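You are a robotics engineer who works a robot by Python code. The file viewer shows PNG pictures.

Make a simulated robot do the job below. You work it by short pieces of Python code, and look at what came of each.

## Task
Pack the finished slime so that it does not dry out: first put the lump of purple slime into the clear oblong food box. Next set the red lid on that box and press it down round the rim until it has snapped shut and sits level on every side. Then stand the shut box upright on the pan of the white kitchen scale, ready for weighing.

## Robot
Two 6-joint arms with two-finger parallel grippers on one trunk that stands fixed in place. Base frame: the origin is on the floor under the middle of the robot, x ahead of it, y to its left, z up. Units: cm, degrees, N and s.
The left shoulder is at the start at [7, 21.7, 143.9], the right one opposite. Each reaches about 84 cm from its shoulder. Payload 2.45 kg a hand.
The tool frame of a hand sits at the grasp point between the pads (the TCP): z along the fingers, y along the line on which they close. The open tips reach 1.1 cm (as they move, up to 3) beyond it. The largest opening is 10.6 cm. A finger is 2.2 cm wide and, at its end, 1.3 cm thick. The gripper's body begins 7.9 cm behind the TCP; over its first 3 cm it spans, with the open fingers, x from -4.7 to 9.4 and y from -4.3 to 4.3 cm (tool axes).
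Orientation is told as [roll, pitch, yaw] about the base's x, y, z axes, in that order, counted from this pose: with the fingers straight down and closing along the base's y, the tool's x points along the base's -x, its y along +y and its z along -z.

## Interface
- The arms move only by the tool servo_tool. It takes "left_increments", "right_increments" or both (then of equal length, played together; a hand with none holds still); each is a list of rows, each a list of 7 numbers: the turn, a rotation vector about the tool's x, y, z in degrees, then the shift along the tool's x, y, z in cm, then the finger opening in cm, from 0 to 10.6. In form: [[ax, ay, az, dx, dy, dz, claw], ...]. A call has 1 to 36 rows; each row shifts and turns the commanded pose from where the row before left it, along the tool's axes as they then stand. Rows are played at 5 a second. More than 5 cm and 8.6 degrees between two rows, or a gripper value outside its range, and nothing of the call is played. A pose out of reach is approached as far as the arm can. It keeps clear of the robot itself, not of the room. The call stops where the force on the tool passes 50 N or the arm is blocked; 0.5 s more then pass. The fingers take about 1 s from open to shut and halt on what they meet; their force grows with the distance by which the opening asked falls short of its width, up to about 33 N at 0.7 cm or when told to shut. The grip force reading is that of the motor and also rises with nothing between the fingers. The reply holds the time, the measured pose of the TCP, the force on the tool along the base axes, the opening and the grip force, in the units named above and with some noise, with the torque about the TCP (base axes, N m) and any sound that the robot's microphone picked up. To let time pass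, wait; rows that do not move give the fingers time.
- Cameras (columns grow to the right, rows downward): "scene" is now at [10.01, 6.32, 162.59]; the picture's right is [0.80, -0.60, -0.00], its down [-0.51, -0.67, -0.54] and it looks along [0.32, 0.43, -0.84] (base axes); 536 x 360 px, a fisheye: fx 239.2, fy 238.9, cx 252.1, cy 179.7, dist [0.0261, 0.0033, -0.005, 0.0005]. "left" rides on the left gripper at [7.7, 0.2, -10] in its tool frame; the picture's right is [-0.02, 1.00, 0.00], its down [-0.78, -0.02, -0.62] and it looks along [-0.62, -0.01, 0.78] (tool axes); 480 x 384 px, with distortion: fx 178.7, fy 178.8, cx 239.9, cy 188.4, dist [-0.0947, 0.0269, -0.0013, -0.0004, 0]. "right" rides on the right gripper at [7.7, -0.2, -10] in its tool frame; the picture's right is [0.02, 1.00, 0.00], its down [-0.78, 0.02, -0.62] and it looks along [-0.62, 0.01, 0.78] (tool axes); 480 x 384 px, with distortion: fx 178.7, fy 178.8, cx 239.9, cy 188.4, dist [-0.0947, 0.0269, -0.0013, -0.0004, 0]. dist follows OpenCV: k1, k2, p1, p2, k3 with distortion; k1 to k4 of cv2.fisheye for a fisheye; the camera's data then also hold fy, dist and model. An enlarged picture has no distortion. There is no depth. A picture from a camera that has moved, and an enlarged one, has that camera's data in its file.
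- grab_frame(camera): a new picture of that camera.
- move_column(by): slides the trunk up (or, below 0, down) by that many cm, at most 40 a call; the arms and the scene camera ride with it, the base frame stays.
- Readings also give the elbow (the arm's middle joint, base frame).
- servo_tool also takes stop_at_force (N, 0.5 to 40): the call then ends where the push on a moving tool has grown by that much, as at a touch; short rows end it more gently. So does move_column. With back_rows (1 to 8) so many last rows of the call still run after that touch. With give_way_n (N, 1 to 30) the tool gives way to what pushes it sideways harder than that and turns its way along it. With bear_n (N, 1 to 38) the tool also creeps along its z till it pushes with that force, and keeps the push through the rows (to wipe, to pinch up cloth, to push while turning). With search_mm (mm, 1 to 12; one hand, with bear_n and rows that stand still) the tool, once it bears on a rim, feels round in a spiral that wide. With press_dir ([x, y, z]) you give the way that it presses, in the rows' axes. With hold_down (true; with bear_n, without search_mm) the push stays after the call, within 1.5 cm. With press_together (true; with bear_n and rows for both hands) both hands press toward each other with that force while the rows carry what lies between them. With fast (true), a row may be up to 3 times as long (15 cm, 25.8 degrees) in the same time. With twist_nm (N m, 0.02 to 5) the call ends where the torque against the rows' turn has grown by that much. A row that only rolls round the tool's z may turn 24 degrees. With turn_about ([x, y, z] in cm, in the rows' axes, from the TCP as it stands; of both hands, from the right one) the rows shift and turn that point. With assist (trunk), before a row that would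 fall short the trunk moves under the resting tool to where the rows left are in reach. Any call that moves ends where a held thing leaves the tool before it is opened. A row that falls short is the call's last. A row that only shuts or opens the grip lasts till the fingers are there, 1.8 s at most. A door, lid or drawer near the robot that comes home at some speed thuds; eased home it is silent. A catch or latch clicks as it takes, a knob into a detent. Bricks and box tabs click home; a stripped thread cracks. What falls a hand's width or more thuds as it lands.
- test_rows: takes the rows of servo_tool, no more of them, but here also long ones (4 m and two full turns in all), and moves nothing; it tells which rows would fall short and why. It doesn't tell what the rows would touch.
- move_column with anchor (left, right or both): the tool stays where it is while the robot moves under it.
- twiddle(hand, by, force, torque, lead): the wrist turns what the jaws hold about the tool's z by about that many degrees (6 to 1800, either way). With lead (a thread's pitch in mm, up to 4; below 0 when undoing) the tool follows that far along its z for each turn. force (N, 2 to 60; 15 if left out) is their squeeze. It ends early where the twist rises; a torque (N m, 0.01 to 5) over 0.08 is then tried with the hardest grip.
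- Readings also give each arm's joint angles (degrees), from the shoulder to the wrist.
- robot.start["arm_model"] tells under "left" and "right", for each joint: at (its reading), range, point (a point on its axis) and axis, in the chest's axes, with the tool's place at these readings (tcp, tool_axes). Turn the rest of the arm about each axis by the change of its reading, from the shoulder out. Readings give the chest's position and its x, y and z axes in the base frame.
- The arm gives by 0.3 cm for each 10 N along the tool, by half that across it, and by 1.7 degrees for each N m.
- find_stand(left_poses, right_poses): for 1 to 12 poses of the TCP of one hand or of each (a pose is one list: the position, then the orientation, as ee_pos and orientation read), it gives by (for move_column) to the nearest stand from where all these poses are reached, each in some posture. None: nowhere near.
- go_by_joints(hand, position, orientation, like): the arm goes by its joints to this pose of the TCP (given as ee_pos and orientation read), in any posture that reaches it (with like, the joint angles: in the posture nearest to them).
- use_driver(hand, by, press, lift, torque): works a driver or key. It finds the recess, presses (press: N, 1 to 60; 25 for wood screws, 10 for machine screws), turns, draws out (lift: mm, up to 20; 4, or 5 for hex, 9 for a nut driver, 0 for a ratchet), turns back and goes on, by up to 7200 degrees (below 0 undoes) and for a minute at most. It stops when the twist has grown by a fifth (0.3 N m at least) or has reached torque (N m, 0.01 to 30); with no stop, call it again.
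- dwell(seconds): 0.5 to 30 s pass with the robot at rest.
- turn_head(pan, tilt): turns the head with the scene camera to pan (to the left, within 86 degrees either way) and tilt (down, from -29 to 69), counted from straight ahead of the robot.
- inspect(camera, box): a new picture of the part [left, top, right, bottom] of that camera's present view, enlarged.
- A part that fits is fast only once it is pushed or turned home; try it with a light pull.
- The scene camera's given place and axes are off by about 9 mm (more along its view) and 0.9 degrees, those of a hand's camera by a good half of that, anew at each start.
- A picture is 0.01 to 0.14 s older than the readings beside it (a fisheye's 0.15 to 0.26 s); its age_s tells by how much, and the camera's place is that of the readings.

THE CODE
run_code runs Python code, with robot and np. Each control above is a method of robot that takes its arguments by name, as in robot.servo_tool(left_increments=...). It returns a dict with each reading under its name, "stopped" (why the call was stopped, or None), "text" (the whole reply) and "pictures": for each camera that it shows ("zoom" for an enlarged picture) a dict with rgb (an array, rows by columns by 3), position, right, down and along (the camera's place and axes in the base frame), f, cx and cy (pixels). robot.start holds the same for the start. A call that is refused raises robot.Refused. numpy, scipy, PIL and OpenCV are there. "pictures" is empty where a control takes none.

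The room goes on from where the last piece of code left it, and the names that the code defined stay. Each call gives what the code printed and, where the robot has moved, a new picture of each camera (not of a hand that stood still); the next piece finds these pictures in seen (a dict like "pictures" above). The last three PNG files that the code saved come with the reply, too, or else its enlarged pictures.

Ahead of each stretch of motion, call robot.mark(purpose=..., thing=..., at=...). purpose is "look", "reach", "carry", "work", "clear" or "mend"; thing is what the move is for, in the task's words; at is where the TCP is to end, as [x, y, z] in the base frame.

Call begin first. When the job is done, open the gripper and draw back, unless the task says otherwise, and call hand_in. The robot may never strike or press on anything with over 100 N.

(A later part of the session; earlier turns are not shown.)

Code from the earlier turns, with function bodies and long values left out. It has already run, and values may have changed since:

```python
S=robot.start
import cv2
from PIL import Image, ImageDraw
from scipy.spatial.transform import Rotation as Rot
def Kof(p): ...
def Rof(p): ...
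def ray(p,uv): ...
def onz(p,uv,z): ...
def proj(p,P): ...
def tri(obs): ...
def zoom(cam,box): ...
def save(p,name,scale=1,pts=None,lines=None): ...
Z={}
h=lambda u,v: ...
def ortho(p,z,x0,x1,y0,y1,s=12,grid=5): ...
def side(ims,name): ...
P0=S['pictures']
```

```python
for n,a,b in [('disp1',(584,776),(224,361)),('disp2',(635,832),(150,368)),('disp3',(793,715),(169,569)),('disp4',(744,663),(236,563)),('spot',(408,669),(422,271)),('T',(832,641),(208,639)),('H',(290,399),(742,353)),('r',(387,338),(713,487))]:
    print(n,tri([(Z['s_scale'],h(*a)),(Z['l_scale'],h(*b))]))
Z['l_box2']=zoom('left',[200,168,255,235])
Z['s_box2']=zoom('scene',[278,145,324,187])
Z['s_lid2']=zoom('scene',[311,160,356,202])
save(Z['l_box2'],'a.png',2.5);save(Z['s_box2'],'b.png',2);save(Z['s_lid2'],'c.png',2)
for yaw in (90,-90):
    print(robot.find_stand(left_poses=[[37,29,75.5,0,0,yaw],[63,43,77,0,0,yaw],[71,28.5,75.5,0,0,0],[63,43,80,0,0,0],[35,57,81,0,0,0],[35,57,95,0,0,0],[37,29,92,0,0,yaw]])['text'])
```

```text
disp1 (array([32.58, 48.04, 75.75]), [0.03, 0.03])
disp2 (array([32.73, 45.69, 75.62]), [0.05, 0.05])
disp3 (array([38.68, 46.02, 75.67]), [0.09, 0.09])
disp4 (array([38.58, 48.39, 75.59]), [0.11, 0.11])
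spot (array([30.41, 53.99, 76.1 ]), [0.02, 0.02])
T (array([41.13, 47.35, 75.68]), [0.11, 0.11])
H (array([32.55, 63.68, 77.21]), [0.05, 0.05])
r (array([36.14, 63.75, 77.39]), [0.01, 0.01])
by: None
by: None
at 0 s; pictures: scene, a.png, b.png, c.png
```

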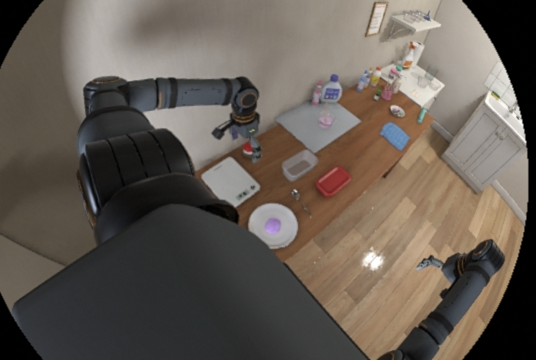

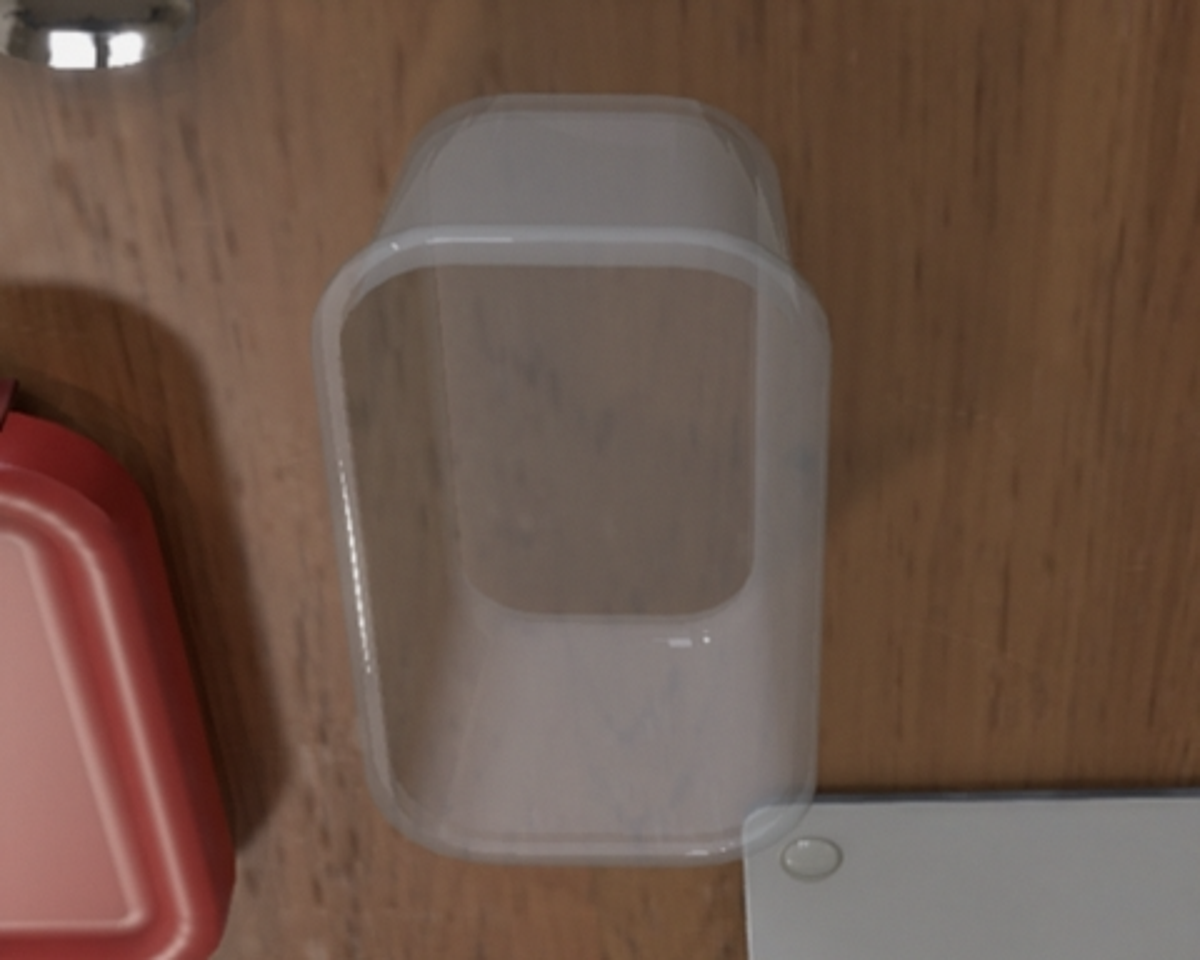

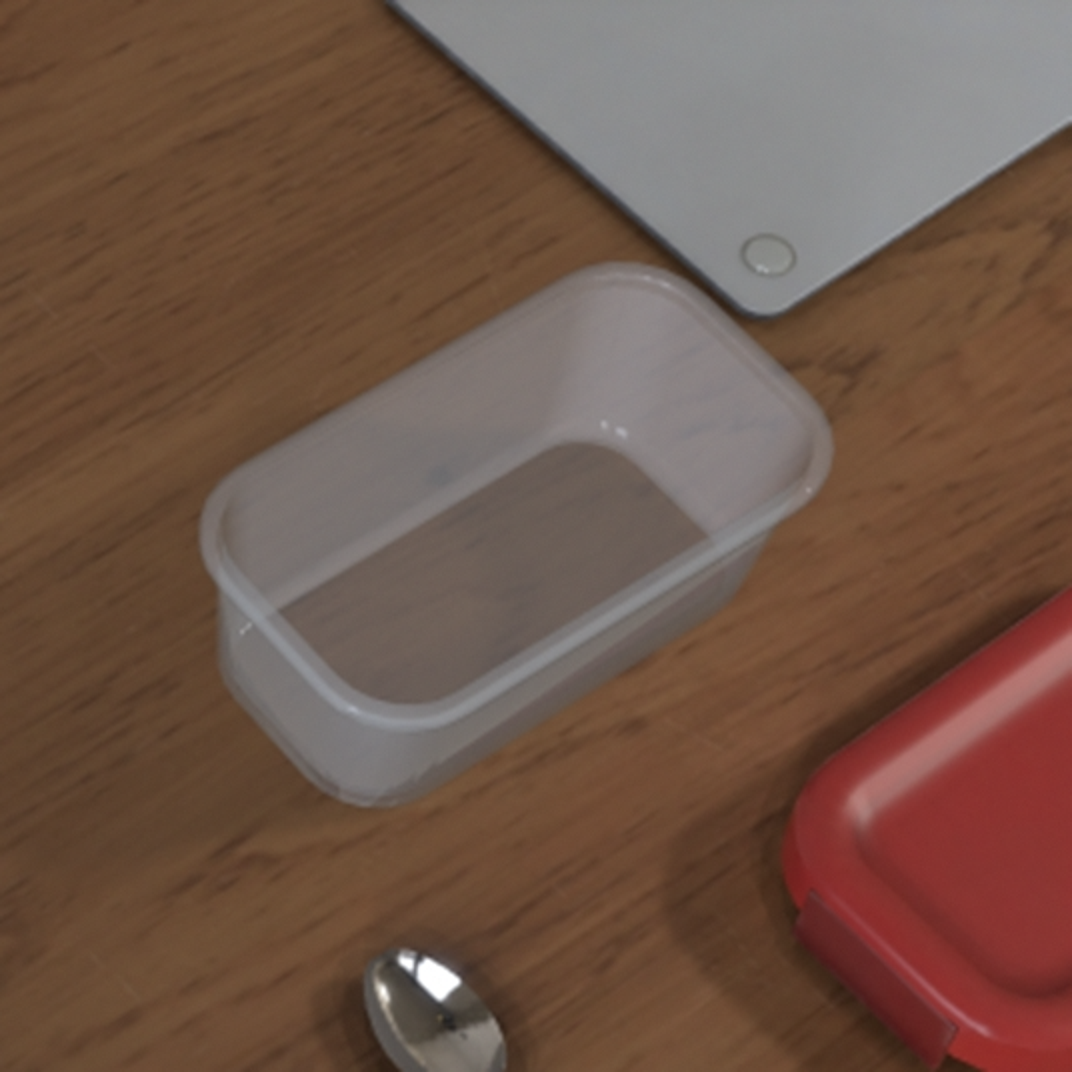

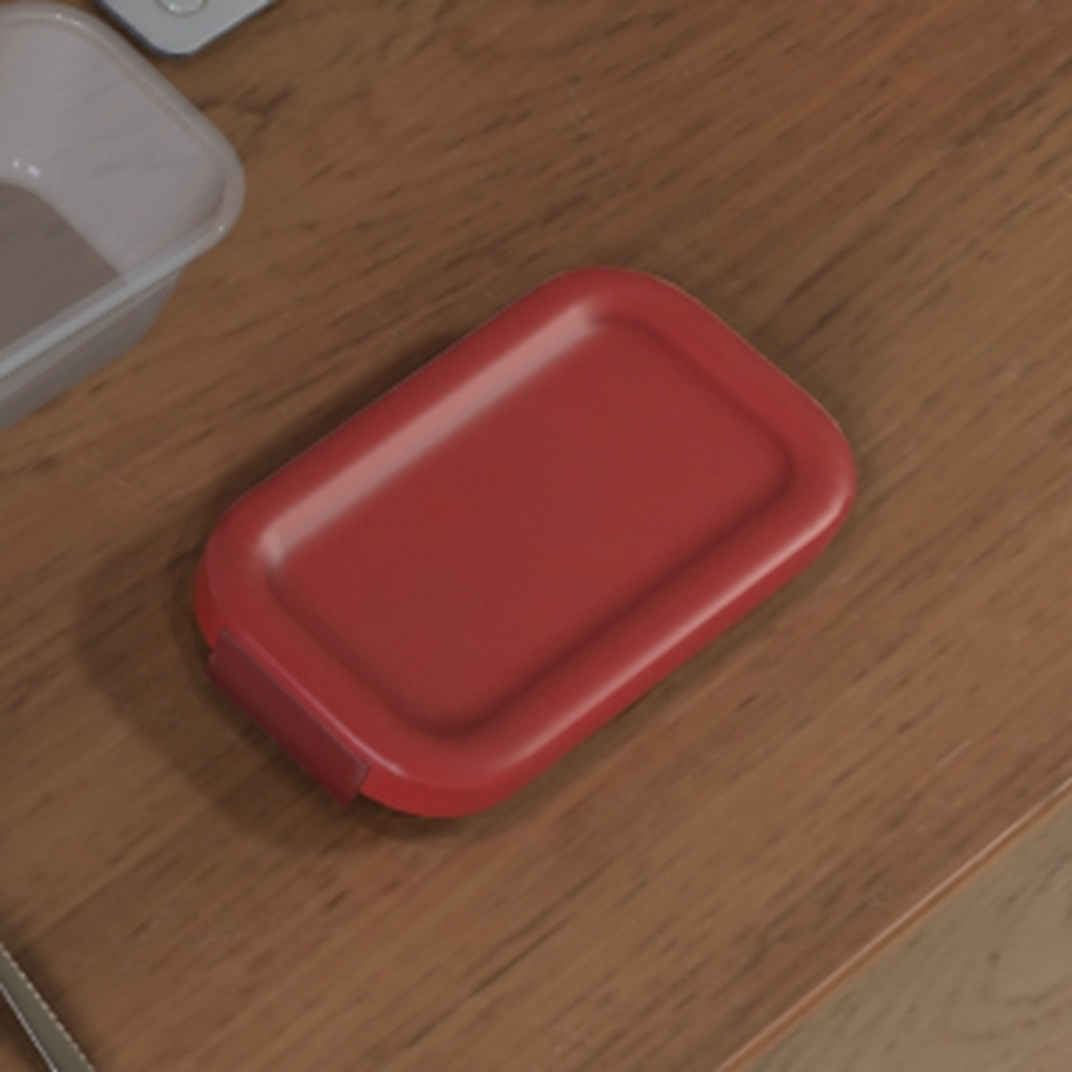

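```python
for ps in ([37,29,75.5,0,0,90],[37,29,75.5,0,0,-90],[37,29,75.5,0,0,0],[63,43,77,0,0,90],[63,43,77,0,0,-90],[71,28.5,75.5,0,0,0],[71,28.5,75.5,0,0,180],[63,43,80,0,0,0],[35,57,81,0,0,0],[35,57,95,0,0,0]):
    r=robot.find_stand(left_poses=[ps]);print(ps,r['text'])
AM=S['arm_model']['left']
R0=np.array([[-1,0,0],[0,1,0],[0,0,-1.]])
def Rori(o): return Rot.from_euler('xyz',o,degrees=True).as_matrix()@R0
def fk(q,allp=False):
    T=np.eye(4);pts=[]
    for i in range(7):
        a=np.array(AM['axis'][i]);p=np.array(AM['point'][i]);pts.append((T@np.r_[p,1])[:3])
        if np.linalg.norm(a)<.5: continue
        R=Rot.from_rotvec(a/np.linalg.norm(a)*np.radians(q[i]-AM['at'][i])).as_matrix()
        M=np.eye(4);M[:3,:3]=R;M[:3,3]=p-R@p;T=T@M
    pos=(T@np.r_[AM['tcp'],1])[:3];R=T[:3,:3]@np.array(AM['tool_axes']).T
    return (pos,R,np.array(pts)) if allp else (pos,R)
from scipy.optimize import least_squares
idx=[0,1,3,4,5,6];rg=np.array(AM['range'])[idx]
def ik(pos,R,chest,q0):
    def f(x):
        q=np.zeros(7);q[idx]=x;p,Rr=fk(q)
        return np.r_[p+chest-pos,20*Rot.from_matrix(Rr@R.T).as_rotvec()]
    s=least_squares(f,np.clip(np.array(q0)[idx],rg[:,0]+.1,rg[:,1]-.1),bounds=(rg[:,0],rg[:,1]))
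    q=np.zeros(7);q[idx]=s.x
    return q,np.linalg.norm(s.fun)
q0=S['left_joint angles']
for dz in (-10,-15,-20,-25,-30,-35):
    ch=np.array([0.4,0.25,143.5+dz]);print('dz',dz)
    for ps in ([37,29,75.5,0,0,90],[37,29,90,0,0,90],[63,43,77,0,0,90],[63,43,88,0,0,90],[71,28.5,75.5,0,0,0],[63,43,82,0,0,0],[35,57,81,0,0,0],[35,57,92,0,0,0]):
        q,e=ik(np.array(ps[:3]),Rori(ps[3:]),ch,q0)
        print('  ',ps,np.round(q),round(e,2),'elbow',fk(q,True)[2][3]+ch)
```

```text
[37, 29, 75.5, 0, 0, 90] by: -10.0
[37, 29, 75.5, 0, 0, -90] by: -10.0
[37, 29, 75.5, 0, 0, 0] by: -10.0
[63, 43, 77, 0, 0, 90] by: None
[63, 43, 77, 0, 0, -90] by: None
[71, 28.5, 75.5, 0, 0, 0] by: None
[71, 28.5, 75.5, 0, 0, 180] by: None
[63, 43, 80, 0, 0, 0] by: None
[35, 57, 81, 0, 0, 0] by: -20.0
[35, 57, 95, 0, 0, 0] by: 0.0
dz -10
   [37, 29, 75.5, 0, 0, 90] [ -9.  13.   0.  91.  13. -82.  90.] 0.0 elbow [  5.46  28.46 104.49]
   [37, 29, 90, 0, 0, 90] [ -10.   24.    0.  116.   24. -105.  101.] 0.0 elbow [  5.44  33.64 106.2 ]
   [63, 43, 77, 0, 0, 90] [ 50.  18.   0.  11.  12. -54.  71.] 5.27 elbow [ 30.75  30.74 117.73]
   [63, 43, 88, 0, 0, 90] [ 60.  19.   0.  11.  10. -70.  70.] 1.54 elbow [ 32.93  31.57 122.3 ]
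   [71, 28.5, 75.5, 0, 0, 0] [ 52.   5.   0.  11.   3. -48.  -6.] 8.88 elbow [ 32.18  24.39 117.59]
   [63, 43, 82, 0, 0, 0] [ 55.  18.   0.  11.  11. -61. -20.] 3.38 elbow [ 31.82  31.15 119.73]
   [35, 57, 81, 0, 0, 0] [ -8.  53.   0.  69.  57. -70. -18.] 0.0 elbow [  7.53  45.42 115.33]
   [35, 57, 92, 0, 0, 0] [-35.  90.   0.  85.  94. -56.  -6.] 0.39 elbow [  9.46  51.5  131.92]
dz -15
   [37, 29, 75.5, 0, 0, 90] [-11.  16.   0. 101.  16. -90.  93.] 0.0 elbow [ 4.75 29.9  99.9 ]
   [37, 29, 90, 0, 0, 90] [  -7.   29.    0.  122.   31. -111.  106.] 0.0 elbow [  6.83  36.12 102.37]
   [63, 43, 77, 0, 0, 90] [ 55.  18.   0.  11.  11. -61.  70.] 3.38 elbow [ 31.82  31.15 114.73]
   [63, 43, 88, 0, 0, 90] [ 65.  20.   0.  11.   8. -77.  70.] 0.34 elbow [ 33.69  31.86 119.55]
   [71, 28.5, 75.5, 0, 0, 0] [ 56.   5.   0.  11.   3. -55.  -6.] 6.89 elbow [ 33.27  24.5  114.47]
   [63, 43, 82, 0, 0, 0] [ 59.  19.   0.  11.  10. -68. -20.] 1.81 elbow [ 32.76  31.51 116.86]
   [35, 57, 81, 0, 0, 0] [-16.  64.   0.  78.  67. -69. -11.] 0.0 elbow [  6.35  48.41 115.08]
   [35, 57, 92, 0, 0, 0] [-27.  90.   0.  84.  93. -68.  -7.] 2.22 elbow [  9.68  51.5  127.29]
dz -20
   [37, 29, 75.5, 0, 0, 90] [-11.  19.   0. 110.  19. -98.  97.] 0.0 elbow [ 4.79 31.7  95.48]
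   [37, 29, 90, 0, 0, 90] [  -4.   37.    0.  127.   42. -115.  114.] 0.28 elbow [ 8.5  39.66 99.69]
   [63, 43, 77, 0, 0, 90] [ 59.  19.   0.  11.  10. -68.  70.] 1.81 elbow [ 32.76  31.5  111.86]
   [63, 43, 88, 0, 0, 90] [ 59.  21.   0.  30.  11. -91.  72.] 0.0 elbow [ 32.5   32.42 112.08]
   [71, 28.5, 75.5, 0, 0, 0] [ 60.   6.   0.  11.   3. -61.  -6.] 5.23 elbow [ 34.25  24.61 111.51]
   [63, 43, 82, 0, 0, 0] [ 64.  20.   0.  11.   9. -76. -20.] 0.56 elbow [ 33.56  31.81 114.09]
   [35, 57, 81, 0, 0, 0] [-33.  86.   0.  85.  90. -57.  -6.] 0.0 elbow [  8.49  51.44 120.44]
   [35, 57, 92, 0, 0, 0] [-18.  90.   0.  84.  93. -79.  -7.] 3.52 elbow [  9.85  51.5  122.7 ]
dz -25
   [37, 29, 75.5, 0, 0, 90] [  -9.   24.    0.  117.   25. -105.  101.] 0.0 elbow [ 5.55 33.88 91.29]
   [37, 29, 90, 0, 0, 90] [   0.   48.    0.  131.   57. -115.  123.] 0.7 elbow [10.21 43.82 98.67]
   [63, 43, 77, 0, 0, 90] [ 64.  20.   0.  11.   9. -76.  70.] 0.56 elbow [ 33.56  31.81 109.09]
   [63, 43, 88, 0, 0, 90] [  59.   22.    0.   38.   11. -100.   73.] 0.0 elbow [ 32.36  32.86 107.19]
   [71, 28.5, 75.5, 0, 0, 0] [ 65.   6.   0.  11.   3. -68.  -6.] 3.89 elbow [ 35.1   24.7  108.67]
   [63, 43, 82, 0, 0, 0] [ 60.  21.   0.  27.  10. -89. -18.] 0.0 elbow [ 32.66  32.31 107.34]
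   [35, 57, 81, 0, 0, 0] [-29.  90.   0.  84.  94. -65.  -7.] 1.9 elbow [  9.64  51.5  117.21]
   [35, 57, 92, 0, 0, 0] [-10.  90.   0.  83.  92. -90.  -7.] 4.32 elbow [  9.96  51.5  118.14]
dz -30
   [37, 29, 75.5, 0, 0, 90] [  -7.   29.    0.  123.   32. -112.  107.] 0.0 elbow [ 7.01 36.38 87.51]
   [37, 29, 90, 0, 0, 90] [   7.   57.    0.  133.   70. -115.  130.] 0.97 elbow [11.93 46.66 97.8 ]
   [63, 43, 77, 0, 0, 90] [ 60.  21.   0.  27.  10. -89.  72.] 0.0 elbow [ 32.66  32.31 102.35]
   [63, 43, 88, 0, 0, 90] [  62.   22.    0.   42.   11. -106.   73.] 0.0 elbow [ 32.8   33.11 103.51]
   [71, 28.5, 75.5, 0, 0, 0] [ 69.   6.   0.  11.   2. -75.  -6.] 2.84 elbow [ 35.79  24.77 105.91]
   [63, 43, 82, 0, 0, 0] [ 59.  22.   0.  37.  11. -98. -17.] 0.0 elbow [ 32.32  32.79 102.05]
   [35, 57, 81, 0, 0, 0] [-20.  90.   0.  84.  93. -77.  -7.] 3.3 elbow [  9.82  51.5  112.62]
   [35, 57, 92, 0, 0, 0] [ -1.  90.   0.  83.  91. -99.  -7.] 4.6 elbow [ 10.    51.5  113.61]
dz -35
   [37, 29, 75.5, 0, 0, 90] [  -3.   38.    0.  128.   44. -115.  115.] 0.34 elbow [ 8.65 40.14 85.06]
   [37, 29, 90, 0, 0, 90] [  14.   64.    0.  134.   81. -115.  135.] 1.39 elbow [13.14 48.5  96.71]
   [63, 43, 77, 0, 0, 90] [ 59.  22.   0.  37.  11. -98.  73.] 0.0 elbow [32.32 32.79 97.05]
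   [63, 43, 88, 0, 0, 90] [  67.   23.    0.   43.    9. -111.   72.] 0.0 elbow [ 33.51  33.17 100.65]
   [71, 28.5, 75.5, 0, 0, 0] [ 74.   6.   0.  11.   2. -81.  -6.] 2.08 elbow [ 36.3   24.83 103.21]
   [63, 43, 82, 0, 0, 0] [  62.   22.    0.   42.   11. -105.  -17.] 0.0 elbow [32.68 33.08 98.18]
   [35, 57, 81, 0, 0, 0] [-11.  90.   0.  83.  92. -88.  -7.] 4.2 elbow [  9.95  51.5  108.05]
   [35, 57, 92, 0, 0, 0] [   9.   90.    0.   83.   90. -108.   -7.] 4.36 elbow [  9.97  51.5  109.08]
at 0 s; pictures: scene
```

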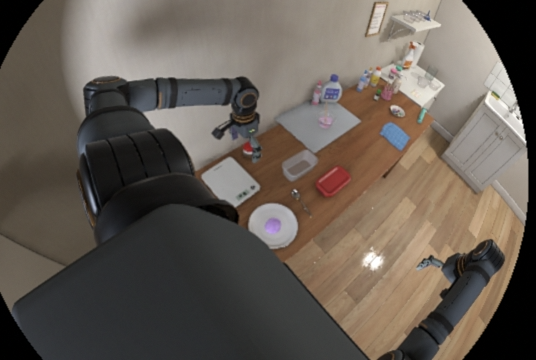

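```python
def fs(*ps):
    return robot.find_stand(left_poses=[list(map(float,p)) for p in ps])['text']
for ps in ([58,43,77,0,0,90],[60,43,77,0,0,90],[61.5,43,77,0,0,90],[63,43,77,0,-10,0],[63,43,77,0,-20,0],[71,28.5,75.5,0,-15,0],[71,28.5,75.5,0,-20,0],[71,28.5,75.5,0,-30,0],[71,28.5,75.5,0,-40,0],[71,43,81,0,-20,0],[71,43,81,0,-30,0],[35,57,81,0,-30,0],[35,57,81,0,-30,90],[35,57,81,0,-20,90],[50,21,50,0,0,0]):
    print(ps,fs(ps), Rori(ps[3:])[:,2])
```

```text
[58, 43, 77, 0, 0, 90] by: -40.0 [ 0.  0. -1.]
[60, 43, 77, 0, 0, 90] by: -40.0 [ 0.  0. -1.]
[61.5, 43, 77, 0, 0, 90] by: -40.0 [ 0.  0. -1.]
[63, 43, 77, 0, -10, 0] by: -40.0 [ 0.17  0.   -0.98]
[63, 43, 77, 0, -20, 0] by: -40.0 [ 0.34  0.   -0.94]
[71, 28.5, 75.5, 0, -15, 0] by: -50.0 [ 0.26  0.   -0.97]
[71, 28.5, 75.5, 0, -20, 0] by: -50.0 [ 0.34  0.   -0.94]
[71, 28.5, 75.5, 0, -30, 0] by: -50.0 [ 0.5   0.   -0.87]
[71, 28.5, 75.5, 0, -40, 0] by: -50.0 [ 0.64  0.   -0.77]
[71, 43, 81, 0, -20, 0] by: None [ 0.34  0.   -0.94]
[71, 43, 81, 0, -30, 0] by: -40.0 [ 0.5   0.   -0.87]
[35, 57, 81, 0, -30, 0] by: -10.0 [ 0.5   0.   -0.87]
[35, 57, 81, 0, -30, 90] by: -20.0 [ 0.    0.5  -0.87]
[35, 57, 81, 0, -20, 90] by: -20.0 [ 0.    0.34 -0.94]
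[50, 21, 50, 0, 0, 0] by: -50.0 [ 0.  0. -1.]
at 0 s; pictures: scene
```

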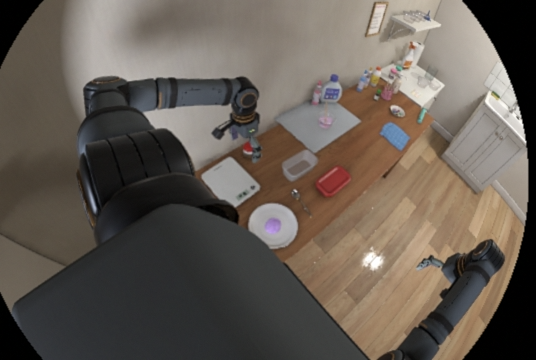

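```python
def row_between(p0,Ra,p1,Rb,claw):
    return list(np.degrees(Rot.from_matrix(Ra.T@Rb).as_rotvec()))+list(Ra.T@(np.array(p1)-np.array(p0)))+[claw]
pc=np.array(S['left_ee_pos']);Rc=Rori(S['left_orientation'])
for dz in (-20,-25,-30):
  for ps in ([63,43,77,0,0,90],[62,43,77,0,0,90],[63,43,88,0,0,90],[71,28.5,75.5,0,-20,0],[71,28.5,75.5,0,-25,0],[63,43,82,0,-20,0],[70,46,81,0,-20,0],[35,57,82,0,-20,90],[35,57,90,0,-20,90]):
    p1=np.array(ps[:3])-[0,0,dz]
    r=robot.test_rows(left_increments=[[float(x) for x in row_between(pc,Rc,p1,Rori(ps[3:]),10.6)]])
    q,e=ik(np.array(ps[:3]),Rori(ps[3:]),np.array([0.4,0.25,143.5+dz]),q0)
    print(dz,ps,np.round(q),round(e,2),'|',r['text'][:200])
```

```text
-20 [63, 43, 77, 0, 0, 90] [ 59.  19.   0.  11.  10. -68.  70.] 1.81 | left hand would fall short: row 1 (row 1: the arm is stretched; short by 2.8 cm and 9.0 degrees; the last pose is in reach with the trunk moved by -10.0 cm; with assist the robot looks for a place fro
-20 [62, 43, 77, 0, 0, 90] [ 59.  19.   0.  11.  10. -70.  70.] 1.2 | left hand would fall short: row 1 (row 1: the arm is stretched; short by 1.7 cm and 6.0 degrees; the last pose is in reach with the trunk moved by -5.0 cm; with assist the robot looks for a place from
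-20 [63, 43, 88, 0, 0, 90] [ 59.  21.   0.  30.  11. -91.  72.] 0.0 | every row is in reach
-20 [71, 28.5, 75.5, 0, -20, 0] [ 58.   6.   0.  11.   6. -48.  -8.] 0.83 | left hand would fall short: row 1 (row 1: the arm is stretched; short by 1.3 cm and 1.0 degrees; the last pose is in reach with the trunk moved by -5.0 cm; with assist the robot looks for a place from
-20 [71, 28.5, 75.5, 0, -25, 0] [ 52.   6.   0.  20.   8. -48.  -8.] 0.0 | every row is in reach
-20 [63, 43, 82, 0, -20, 0] [ 33.  26.   0.  58.  26. -75. -14.] 0.0 | every row is in reach
-20 [70, 46, 81, 0, -20, 0] [ 61.  22.   0.  11.  20. -53. -26.] 1.74 | left hand would fall short: row 1 (row 1: the arm is stretched; short by 2.8 cm and 2.0 degrees; the last pose is in reach with the trunk moved by -10.0 cm; with assist the robot looks for a place fro
-20 [35, 57, 82, 0, -20, 90] [-37.  90.   0.  99.  61. -60. 114.] 0.12 | left hand would fall short: row 1 (row 1: the arm can't take that pose from this posture; short by 9.0 cm and 82.0 degrees; the last pose is in reach with the trunk moved by -45.0 cm; with assist the 
-20 [35, 57, 90, 0, -20, 90] [-24.  90.   0. 100.  66. -78. 108.] 3.02 | left hand would fall short: row 1 (row 1: the arm can't take that pose from this posture; short by 11.3 cm and 86.0 degrees; the last pose is in reach with the trunk moved by -40.0 cm; with assist the
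-25 [63, 43, 77, 0, 0, 90] [ 64.  20.   0.  11.   9. -76.  70.] 0.56 | left hand would fall short: row 1 (row 1: the arm is stretched; short by 0.6 cm and 2.0 degrees; the last pose is in reach with the trunk moved by -5.0 cm; with assist the robot looks for a place from
-25 [62, 43, 77, 0, 0, 90] [ 61.  20.   0.  17.  10. -79.  70.] 0.0 | every row is in reach
-25 [63, 43, 88, 0, 0, 90] [  59.   22.    0.   38.   11. -100.   73.] 0.0 | every row is in reach
-25 [71, 28.5, 75.5, 0, -20, 0] [ 52.   7.   0.  31.   6. -63.  -6.] 0.0 | every row is in reach
-25 [71, 28.5, 75.5, 0, -25, 0] [ 45.   7.   0.  42.   7. -62.  -6.] 0.0 | every row is in reach
-25 [63, 43, 82, 0, -20, 0] [ 34.  28.   0.  65.  27. -82. -11.] 0.0 | every row is in reach
-25 [70, 46, 81, 0, -20, 0] [ 66.  23.   0.  11.  18. -60. -26.] 0.53 | left hand would fall short: row 1 (row 1: the arm is stretched; short by 0.5 cm and 0.0 degrees; the last pose is in reach with the trunk moved by -5.0 cm; with assist the robot looks for a place from
-25 [35, 57, 82, 0, -20, 90] [-29.  90.   0. 100.  64. -71. 110.] 2.09 | left hand would fall short: row 1 (row 1: the arm can't take that pose from this posture; short by 9.9 cm and 85.0 degrees; the last pose is in reach with the trunk moved by -40.0 cm; with assist the 
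-25 [35, 57, 90, 0, -20, 90] [-16.  90.   0. 100.  68. -88. 105.] 4.17 | left hand would fall short: row 1 (row 1: the arm can't take that pose from this posture; short by 14.7 cm and 87.0 degrees; the last pose is in reach with the trunk moved by -35.0 cm; with assist the
-30 [63, 43, 77, 0, 0, 90] [ 60.  21.   0.  27.  10. -89.  72.] 0.0 | every row is in reach
-30 [62, 43, 77, 0, 0, 90] [ 55.  22.   0.  36.  12. -93.  73.] 0.0 | every row is in reach
-30 [63, 43, 88, 0, 0, 90] [  62.   22.    0.   42.   11. -106.   73.] 0.0 | every row is in reach
-30 [71, 28.5, 75.5, 0, -20, 0] [ 49.   7.   0.  45.   6. -74.  -5.] 0.0 | every row is in reach
-30 [71, 28.5, 75.5, 0, -25, 0] [ 44.   7.   0.  53.   8. -72.  -5.] 0.0 | every row is in reach
-30 [63, 43, 82, 0, -20, 0] [ 36.  29.   0.  70.  28. -89. -10.] 0.0 | every row is in reach
-30 [70, 46, 81, 0, -20, 0] [ 63.  24.   0.  25.  18. -72. -23.] 0.0 | every row is in reach
-30 [35, 57, 82, 0, -20, 90] [-21.  90.   0. 100.  67. -82. 107.] 3.54 | left hand would fall short: row 1 (row 1: the arm can't take that pose from this posture; short by 12.6 cm and 86.0 degrees; the last pose is in reach with the trunk moved by -35.0 cm; with assist the
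-30 [35, 57, 90, 0, -20, 90] [ -7.  90.   0. 100.  70. -97. 101.] 4.83 | left hand would fall short: row 1 (row 1: the arm can't take that pose from this posture; short by 18.8 cm and 88.0 degrees; the last pose is in reach with the trunk moved by -30.0 cm; with assist the
at 0 s; pictures: scene
```

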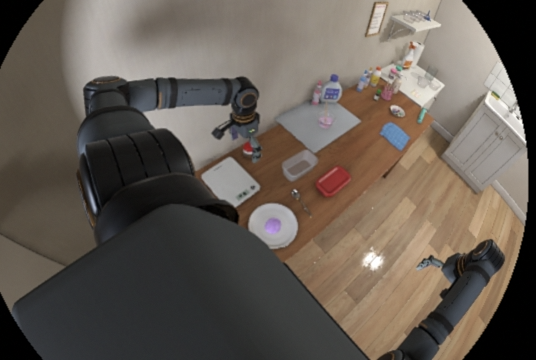

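```python
Z['fL0']=zoom('left',[100,160,200,260]);Z['fR0']=zoom('left',[305,160,405,260])
Z['s_hand']=zoom('scene',[208,105,272,169])
save(Z['fL0'],'a.png',2);save(Z['fR0'],'b.png',2);save(Z['s_hand'],'c.png',2)
```

```text
at 0 s; pictures: a.png, b.png, c.png
```

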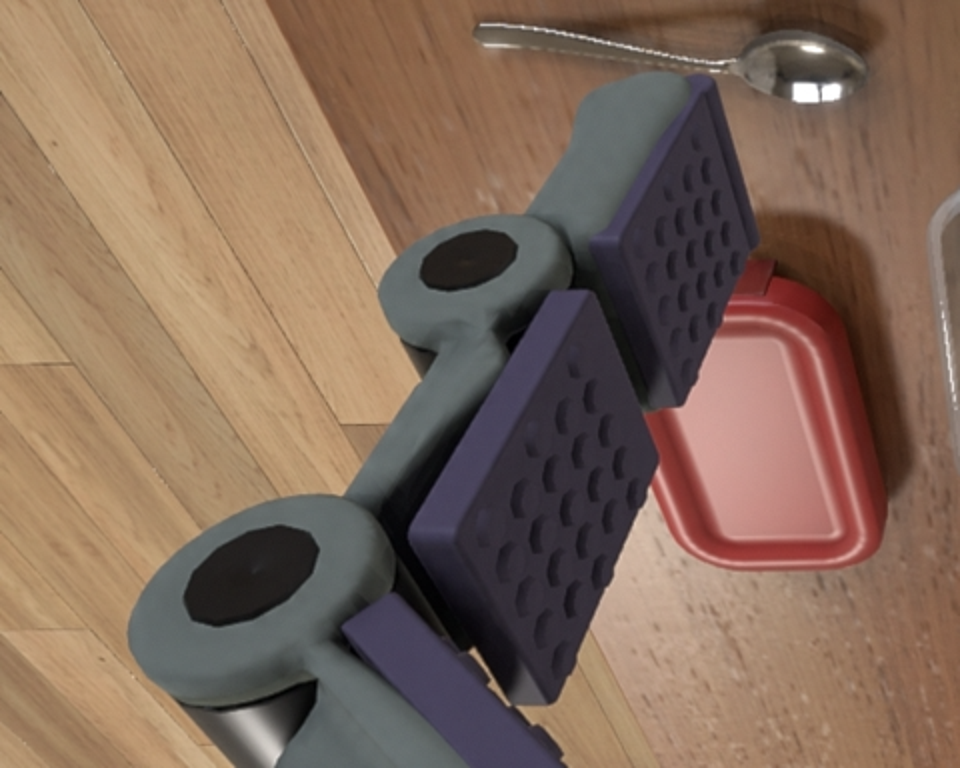

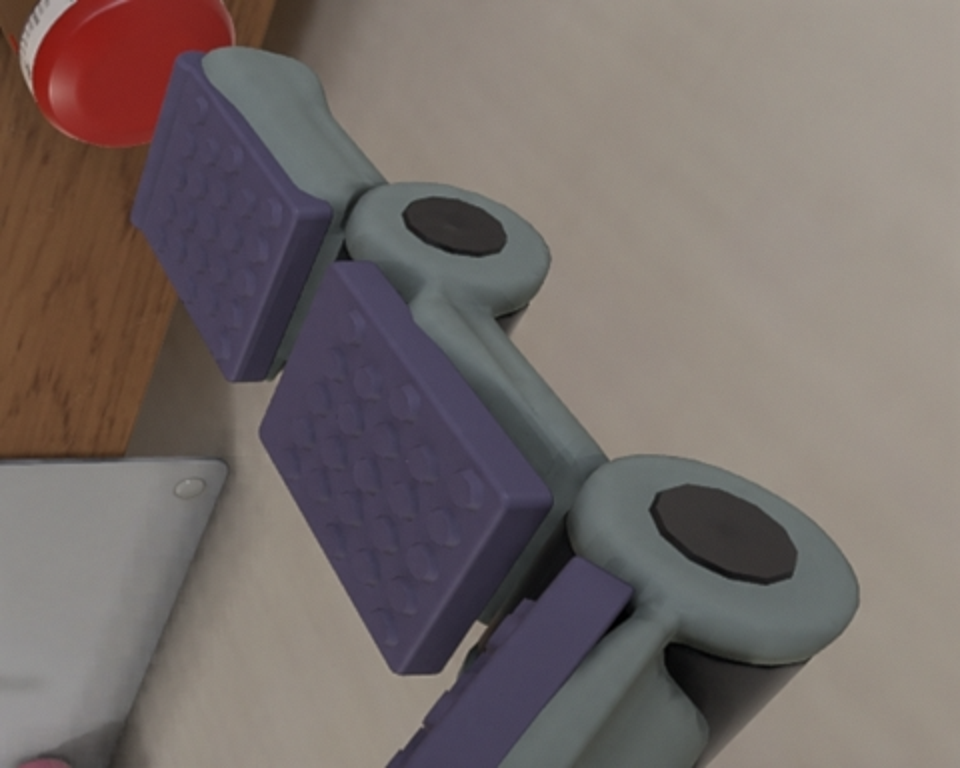

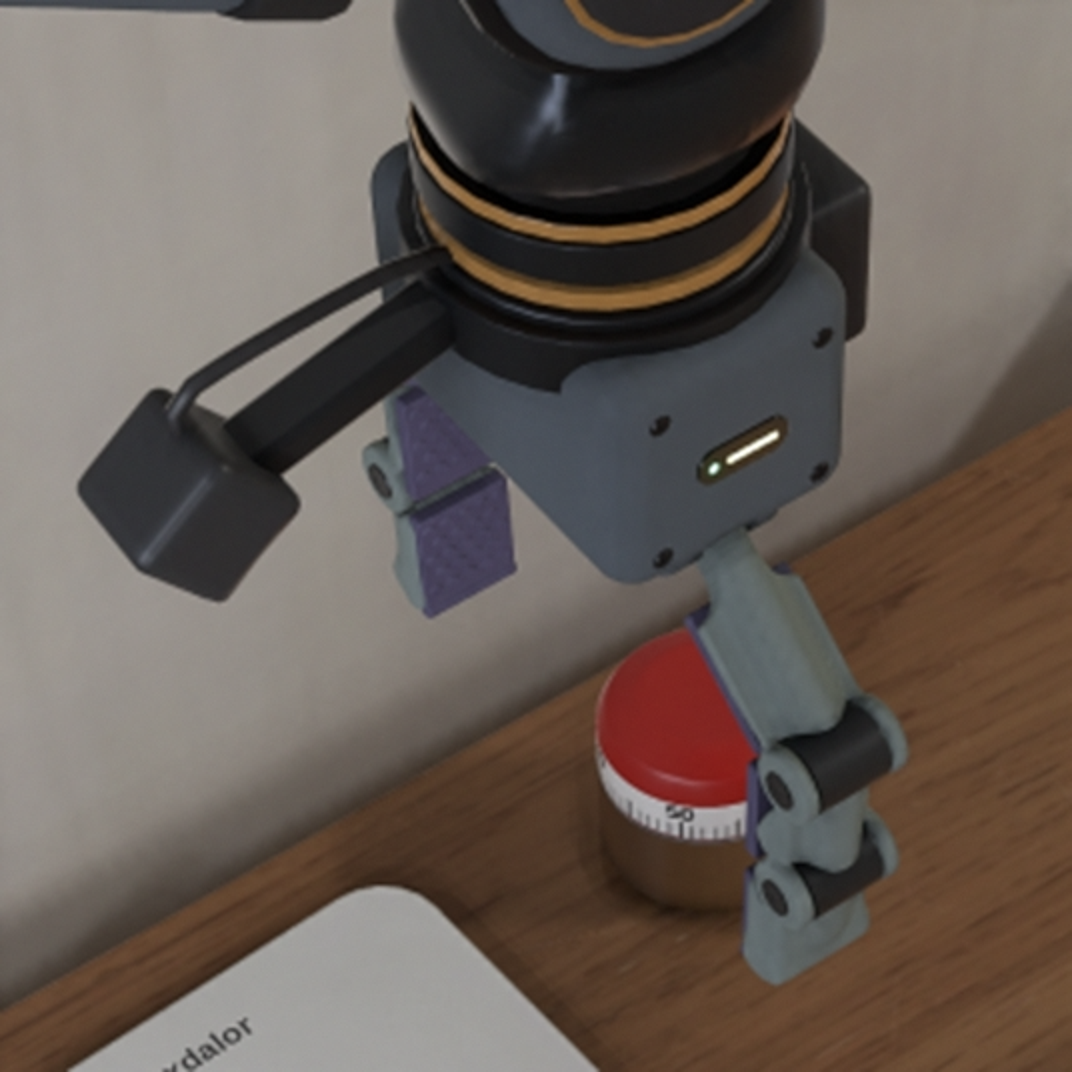

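```python
def totool(p,pos,R):
    q=dict(p);q['position']=R.T@(np.array(p['position'])-pos)
    for k in('right','down','along'):q[k]=R.T@np.array(p[k])
    return q
def mirror(p):
    q=dict(p);m=np.array([1,-1,1.])
    for k in('position','right','down','along'):q[k]=np.array(p[k])*m
    return q
tL=totool(Z['fL0'],pc,Rc);tR=totool(Z['fR0'],pc,Rc)
print(tL['position'],tL['right'],tL['down'],tL['along'])
def ony(p,uv,y):
    v=ray(p,uv)[0];o=p['position'];return o+v*(y-o[1])/v[1]
FP=[('tip +x',(712,79),(181,56)),('tip -x',(759,243),(132,217)),('pad1 base +x',(609,245),(301,209)),('pad1 base -x',(681,405),(233,380)),('pad2 tip +x',(592,292),(335,263)),('pad2 tip -x',(659,463),(260,433)),('pad2 base +x',(457,538),(507,501)),('pad2 base -x',(553,703),(394,672))]
for n,a,b in FP:
    print(n,ony(tL,h(*a),-5.3),ony(tR,h(*b),5.3))
for n,a,b in [('j1',(468,260),(455,226)),('j2',(252,576),(724,534)),('j2 out',(129,630),(858,596)),('j1 out',(379,295),(550,260))]:
    vL=ray(tL,h(*a))[0];vR=ray(tR,h(*b))[0];o=tL['position']
    print(n,o+vL*(1.3-o[0])/vL[0],o+vR*(1.3-o[0])/vR[0])
tS=totool(Z['s_hand'],pc,Rc)
print('scene check',proj(tS,[[1.1,5.3,1.1],[-1.1,5.3,1.1],[1.1,-5.3,1.1]])*2+.5)
```

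```text
[  7.61   0.18 -10.08] [-0.02  1.    0.  ] [-0.78 -0.02 -0.62] [-0.62 -0.01  0.78]
tip +x [-0.43 -5.3   2.75] [ 1.36  5.3  -0.  ]
tip -x [-2.94 -5.3   2.77] [-0.55  5.3   0.01]
pad1 base +x [-0.17 -5.3  -0.6 ] [ 1.52  5.3  -2.48]
pad1 base -x [-2.61 -5.3  -0.38] [-0.32  5.3  -2.49]
pad2 tip +x [-0.27 -5.3  -1.16] [ 1.5   5.3  -3.08]
pad2 tip -x [-2.64 -5.3  -1.18] [-0.33  5.3  -3.08]
pad2 base +x [-0.19 -5.3  -4.  ] [ 1.56  5.3  -5.29]
pad2 base -x [-2.46 -5.3  -4.  ] [-0.25  5.3  -5.28]
j1 [ 1.3  -5.3  -2.54] [ 1.3   6.57 -2.45]
j2 [ 1.3  -5.36 -5.42] [ 1.3   6.65 -5.35]
j2 out [ 1.3  -5.87 -5.78] [ 1.3   7.1  -5.79]
j1 out [ 1.3  -5.8  -2.93] [ 1.3   7.05 -2.86]
scene check [[415.45 661.38]
 [501.97 613.53]
 [720.57 989.31]]
at 0 s; pictures: none, as the robot has not moved
```

```python
def perturb(p,d):
    # d: dx,dy,dz, rotvec(deg) in the frame that p is given in
    q=dict(p);R=Rot.from_rotvec(np.radians(d[3:6])).as_matrix()
    q['position']=np.array(p['position'])+d[:3]
    for k in('right','down','along'):q[k]=R@np.array(p[k])
    return q
def fres(d,g):
    a=perturb(tL,d);b=perturb(tR,d);r=[]
    w,z0,z1,z2,z3,hy,hy2=g
    for i,(n,ua,ub) in enumerate(FP):
        x=w*(1 if i%2==0 else -1);z=[z0,z1,z2,z3][i//2];y=hy if i<4 else hy2
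        r+=list((proj(a,[x,-y,z])[0]-h(*ua))/2);r+=list((proj(b,[x,y,z])[0]-h(*ub))/2)
    return np.array(r)
def f(x):
    return np.r_[fres(x[:6],x[6:]),x[:3]/.35,x[3:6]/.35,(x[6]-1.08)/.04,(x[7]-1.1)/.1,(x[11]-5.3)/.06,(x[12]-5.3)/.15]
s=least_squares(f,[0,0,0,0,0,0,1.1,1.1,-1.5,-2,-4.5,5.3,5.3]);print(s.x,s.fun)
```

```text
[ 0.31 -0.6  -0.08 -0.12  0.46  0.41  1.04  1.11 -1.55 -2.18 -4.66  5.29  5.35] [-1.54 -0.15  1.07 -0.5  -1.83 -1.66  1.8  -0.82  2.7  -0.59 -1.28  1.07  0.32  1.33 -0.67  0.92 -1.07 -0.14  0.12 -0.64 -0.69 -0.53  0.69 -0.
  0.26 -0.45 -0.94 -0.33  0.93  1.12 -0.01  0.86  0.88 -1.71 -0.22 -0.34  1.32  1.18 -1.06  0.06 -0.14  0.31]
at 0 s; pictures: none, as the robot has not moved
```

```python
# camera-mount corrections, expressed in each camera's own axes
def corr(p,d):
    R=Rof(p);q=dict(p)
    # re-orthonormalise
    U,_,Vt=np.linalg.svd(R);R=U@Vt
    q['position']=np.array(p['position'])+R.T@d[:3]
    Rn=Rot.from_rotvec(np.radians(d[3:6])).as_matrix().T@R
    q['right'],q['down'],q['along']=Rn
    return q
def ortho_raw(p,z,x0,x1,y0,y1,s):
    xs=np.arange(x0,x1,1/s);ys=np.arange(y0,y1,1/s)
    X,Y=np.meshgrid(xs,ys,indexing='ij')
    Pw=np.c_[X.ravel(),Y.ravel(),np.full(X.size,z)]
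    uv=proj(p,Pw).astype(np.float32).reshape(X.shape+(2,))
    g=cv2.cvtColor(np.array(p['rgb'],np.uint8),cv2.COLOR_RGB2GRAY).astype(np.float32)
    im=cv2.remap(g,uv[...,0],uv[...,1],cv2.INTER_CUBIC)
    H,W=g.shape
    m=(uv[...,0]>1)&(uv[...,0]<W-2)&(uv[...,1]>1)&(uv[...,1]<H-2)&(((Pw-p['position'])@p['along']).reshape(X.shape)>0)
    rgb=cv2.remap(np.array(p['rgb'],np.uint8),uv[...,0],uv[...,1],cv2.INTER_LINEAR).astype(np.float32)+1
    wood=(rgb[...,0]/rgb[...,2]>1.35)&(rgb[...,0]/rgb[...,1]<1.85)&(rgb[...,1]/rgb[...,2]>1.12)
    im=np.log(np.maximum(im,1));im=cv2.GaussianBlur(im,(0,0),s*.06)-cv2.GaussianBlur(im,(0,0),s*.35)
    return im,m&wood
def match_plane(pa,pb,z,reg,s=12,half=1.6,srch=1.6,step=2.0,thr=.6):
    x0,x1,y0,y1=reg
    A,ma=ortho_raw(pa,z,*reg,s);B,mb=ortho_raw(pb,z,*reg,s);out=[]
    hh=int(half*s);sr=int(srch*s)
    for i in range(hh+sr,A.shape[0]-hh-sr,int(step*s)):
        for j in range(hh+sr,A.shape[1]-hh-sr,int(step*s)):
            if ma[max(0,i-hh-4):i+hh+5,max(0,j-hh-4):j+hh+5].mean()<.999: continue
            r=cv2.matchTemplate(B[i-hh-sr:i+hh+sr+1,j-hh-sr:j+hh+sr+1],A[i-hh:i+hh+1,j-hh:j+hh+1],cv2.TM_CCOEFF_NORMED)
            a,b=np.unravel_index(r.argmax(),r.shape)
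            if r[a,b]<thr or min(a,b)<1 or max(a,b)>2*sr-1: continue
            if mb[i-sr+a-hh:i-sr+a+hh+1,j-sr+b-hh:j-sr+b+hh+1].mean()<.99: continue
            da=.5*(r[a-1,b]-r[a+1,b])/(r[a-1,b]-2*r[a,b]+r[a+1,b]);db=.5*(r[a,b-1]-r[a,b+1])/(r[a,b-1]-2*r[a,b]+r[a,b+1])
            Pa=np.array([x0+i/s,y0+j/s,z]);Pb=Pa+[(a+da-sr)/s,(b+db-sr)/s,0]
            out.append((proj(pa,Pa)[0],proj(pb,Pb)[0],Pa,Pb-Pa,r[a,b]))
    return out
def tiles(cam,boxes): return [zoom(cam,b) for b in boxes]
T0={}
T0['left']=tiles('left',[[180,10,260,100],[180,90,260,180],[240,120,320,230],[130,130,220,200],[170,160,260,245]])
T0['scene']=tiles('scene',[[245,180,300,235],[245,145,300,200],[280,180,335,235],[285,140,350,205],[320,130,385,195]])
T0['right']=tiles('right',[[390,90,480,170],[380,140,470,220],[360,190,440,260]])
M0=[]
for ca,cb in(('left','scene'),('right','scene'),('left','right')):
    n=0
    for pa in T0[ca]:
        for pb in T0[cb]:
            for m in match_plane(pa,pb,74,(20,100,14,72),s=10,srch=2.0):
                M0.append((ca,pa,m[0],cb,pb,m[1],m[2],m[3],m[4]));n+=1
    print(ca,cb,n)
for m in M0[::max(1,len(M0)//60)]: print(m[0],m[3],m[6],m[7],round(float(m[8]),2))
```

```text
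left scene 228
right scene 169
left right 30
left scene [33.6 41.6 74. ] [ 0.37 -0.25  0.  ] 0.75
left scene [47.6 37.6 74. ] [ 0.24 -0.4   0.  ] 0.9
left scene [49.6 33.6 74. ] [ 0.27 -0.49  0.  ] 0.82
left scene [51.6 39.6 74. ] [ 0.36 -0.38  0.  ] 0.9
left scene [45.6 39.6 74. ] [ 0.17 -0.34  0.  ] 0.91
left scene [47.6 47.6 74. ] [ 0.33 -0.17  0.  ] 0.88
left scene [49.6 43.6 74. ] [ 0.32 -0.27  0.  ] 0.87
left scene [51.6 41.6 74. ] [ 0.34 -0.33  0.  ] 0.92
left scene [53.6 39.6 74. ] [ 0.41 -0.38  0.  ] 0.92
left scene [53.6 53.6 74. ] [ 0.53 -0.08  0.  ] 0.92
left scene [49.6 37.6 74. ] [ 0.55 -0.43  0.  ] 0.72
left scene [49.6 43.6 74. ] [ 0.31 -0.26  0.  ] 0.84
left scene [47.6 51.6 74. ] [ 0.37 -0.08  0.  ] 0.92
left scene [49.6 45.6 74. ] [ 0.33 -0.22  0.  ] 0.87
left scene [51.6 45.6 74. ] [ 0.39 -0.23  0.  ] 0.85
left scene [53.6 45.6 74. ] [ 0.42 -0.24  0.  ] 0.87
left scene [55.6 51.6 74. ] [ 0.52 -0.13  0.  ] 0.9
left scene [57.6 57.6 74. ] [ 0.63 -0.01  0.  ] 0.94
left scene [61.6 53.6 74. ] [ 0.66 -0.11  0.  ] 0.94
left scene [63.6 57.6 74. ] [ 0.72 -0.02  0.  ] 0.89
left scene [67.6 53.6 74. ] [ 0.77 -0.16  0.  ] 0.81
left scene [69.6 53.6 74. ] [ 0.8  -0.15  0.  ] 0.8
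left scene [47.6 37.6 74. ] [ 0.24 -0.41  0.  ] 0.9
left scene [49.6 39.6 74. ] [ 0.29 -0.38  0.  ] 0.94
left scene [51.6 39.6 74. ] [ 0.33 -0.38  0.  ] 0.9
left scene [49.6 33.6 74. ] [ 0.25 -0.5   0.  ] 0.81
left scene [59.6 35.6 74. ] [ 0.44 -0.51  0.  ] 0.79
left scene [57.6 51.6 74. ] [ 0.47 -0.15  0.  ] 0.81
left scene [73.6 53.6 74. ] [ 0.83 -0.21  0.  ] 0.6
left scene [83.6 39.6 74. ] [ 0.8  -0.53  0.  ] 0.8
left scene [85.6 41.6 74. ] [ 0.87 -0.5   0.  ] 0.91
left scene [83.6 37.6 74. ] [ 0.8  -0.58  0.  ] 0.71
left scene [85.6 37.6 74. ] [ 0.85 -0.59  0.  ] 0.77
right scene [55.6 19.6 74. ] [ 0.21 -0.06  0.  ] 0.87
right scene [57.6 19.6 74. ] [ 0.22 -0.07  0.  ] 0.93
right scene [59.6 17.6 74. ] [-0.01 -0.09  0.  ] 0.85
right scene [59.6 31.6 74. ] [ 0.22 -0.12  0.  ] 0.93
right scene [63.6 21.6 74. ] [ 0.2  -0.12  0.  ] 0.93
right scene [59.6 31.6 74. ] [ 0.22 -0.12  0.  ] 0.94
right scene [67.6 21.6 74. ] [ 0.23 -0.18  0.  ] 0.83
right scene [79.6 41.6 74. ] [ 0.19 -0.44  0.  ] 0.92
right scene [83.6 43.6 74. ] [ 0.12 -0.52  0.  ] 0.95
right scene [85.6 43.6 74. ] [ 0.13 -0.54  0.  ] 0.92
right scene [83.6 41.6 74. ] [ 0.17 -0.5   0.  ] 0.97
right scene [85.6 37.6 74. ] [ 0.17 -0.48  0.  ] 0.9
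right scene [83.6 41.6 74. ] [ 0.17 -0.5   0.  ] 0.97
right scene [85.6 43.6 74. ] [ 0.14 -0.55  0.  ] 0.9
right scene [89.6 35.6 74. ] [-0.33 -0.48  0.  ] 0.66
right scene [91.6 41.6 74. ] [ 0.09 -0.6   0.  ] 0.94
right scene [79.6 39.6 74. ] [ 0.15 -0.42  0.  ] 0.91
right scene [83.6 41.6 74. ] [ 0.17 -0.5   0.  ] 0.97
right scene [85.6 33.6 74. ] [ 0.17 -0.45  0.  ] 0.88
right scene [87.6 25.6 74. ] [ 0.18 -0.38  0.  ] 0.92
right scene [87.6 39.6 74. ] [ 0.07 -0.53  0.  ] 0.93
right scene [89.6 35.6 74. ] [ 0.11 -0.51  0.  ] 0.93
right scene [91.6 37.6 74. ] [ 0.11 -0.56  0.  ] 0.89
right scene [93.6 41.6 74. ] [ 0.1  -0.63  0.  ] 0.84
left right [61.6 33.6 74. ] [ 0.12 -0.4   0.  ] 0.7
left right [83.6 41.6 74. ] [0.66 0.01 0.  ] 0.92
left right [85.6 41.6 74. ] [0.73 0.02 0.  ] 0.82
left right [85.6 31.6 74. ] [ 0.57 -0.29  0.  ] 0.68
at 0 s; pictures: 086_zoom.png, 087_zoom.png, 088_zoom.png
```

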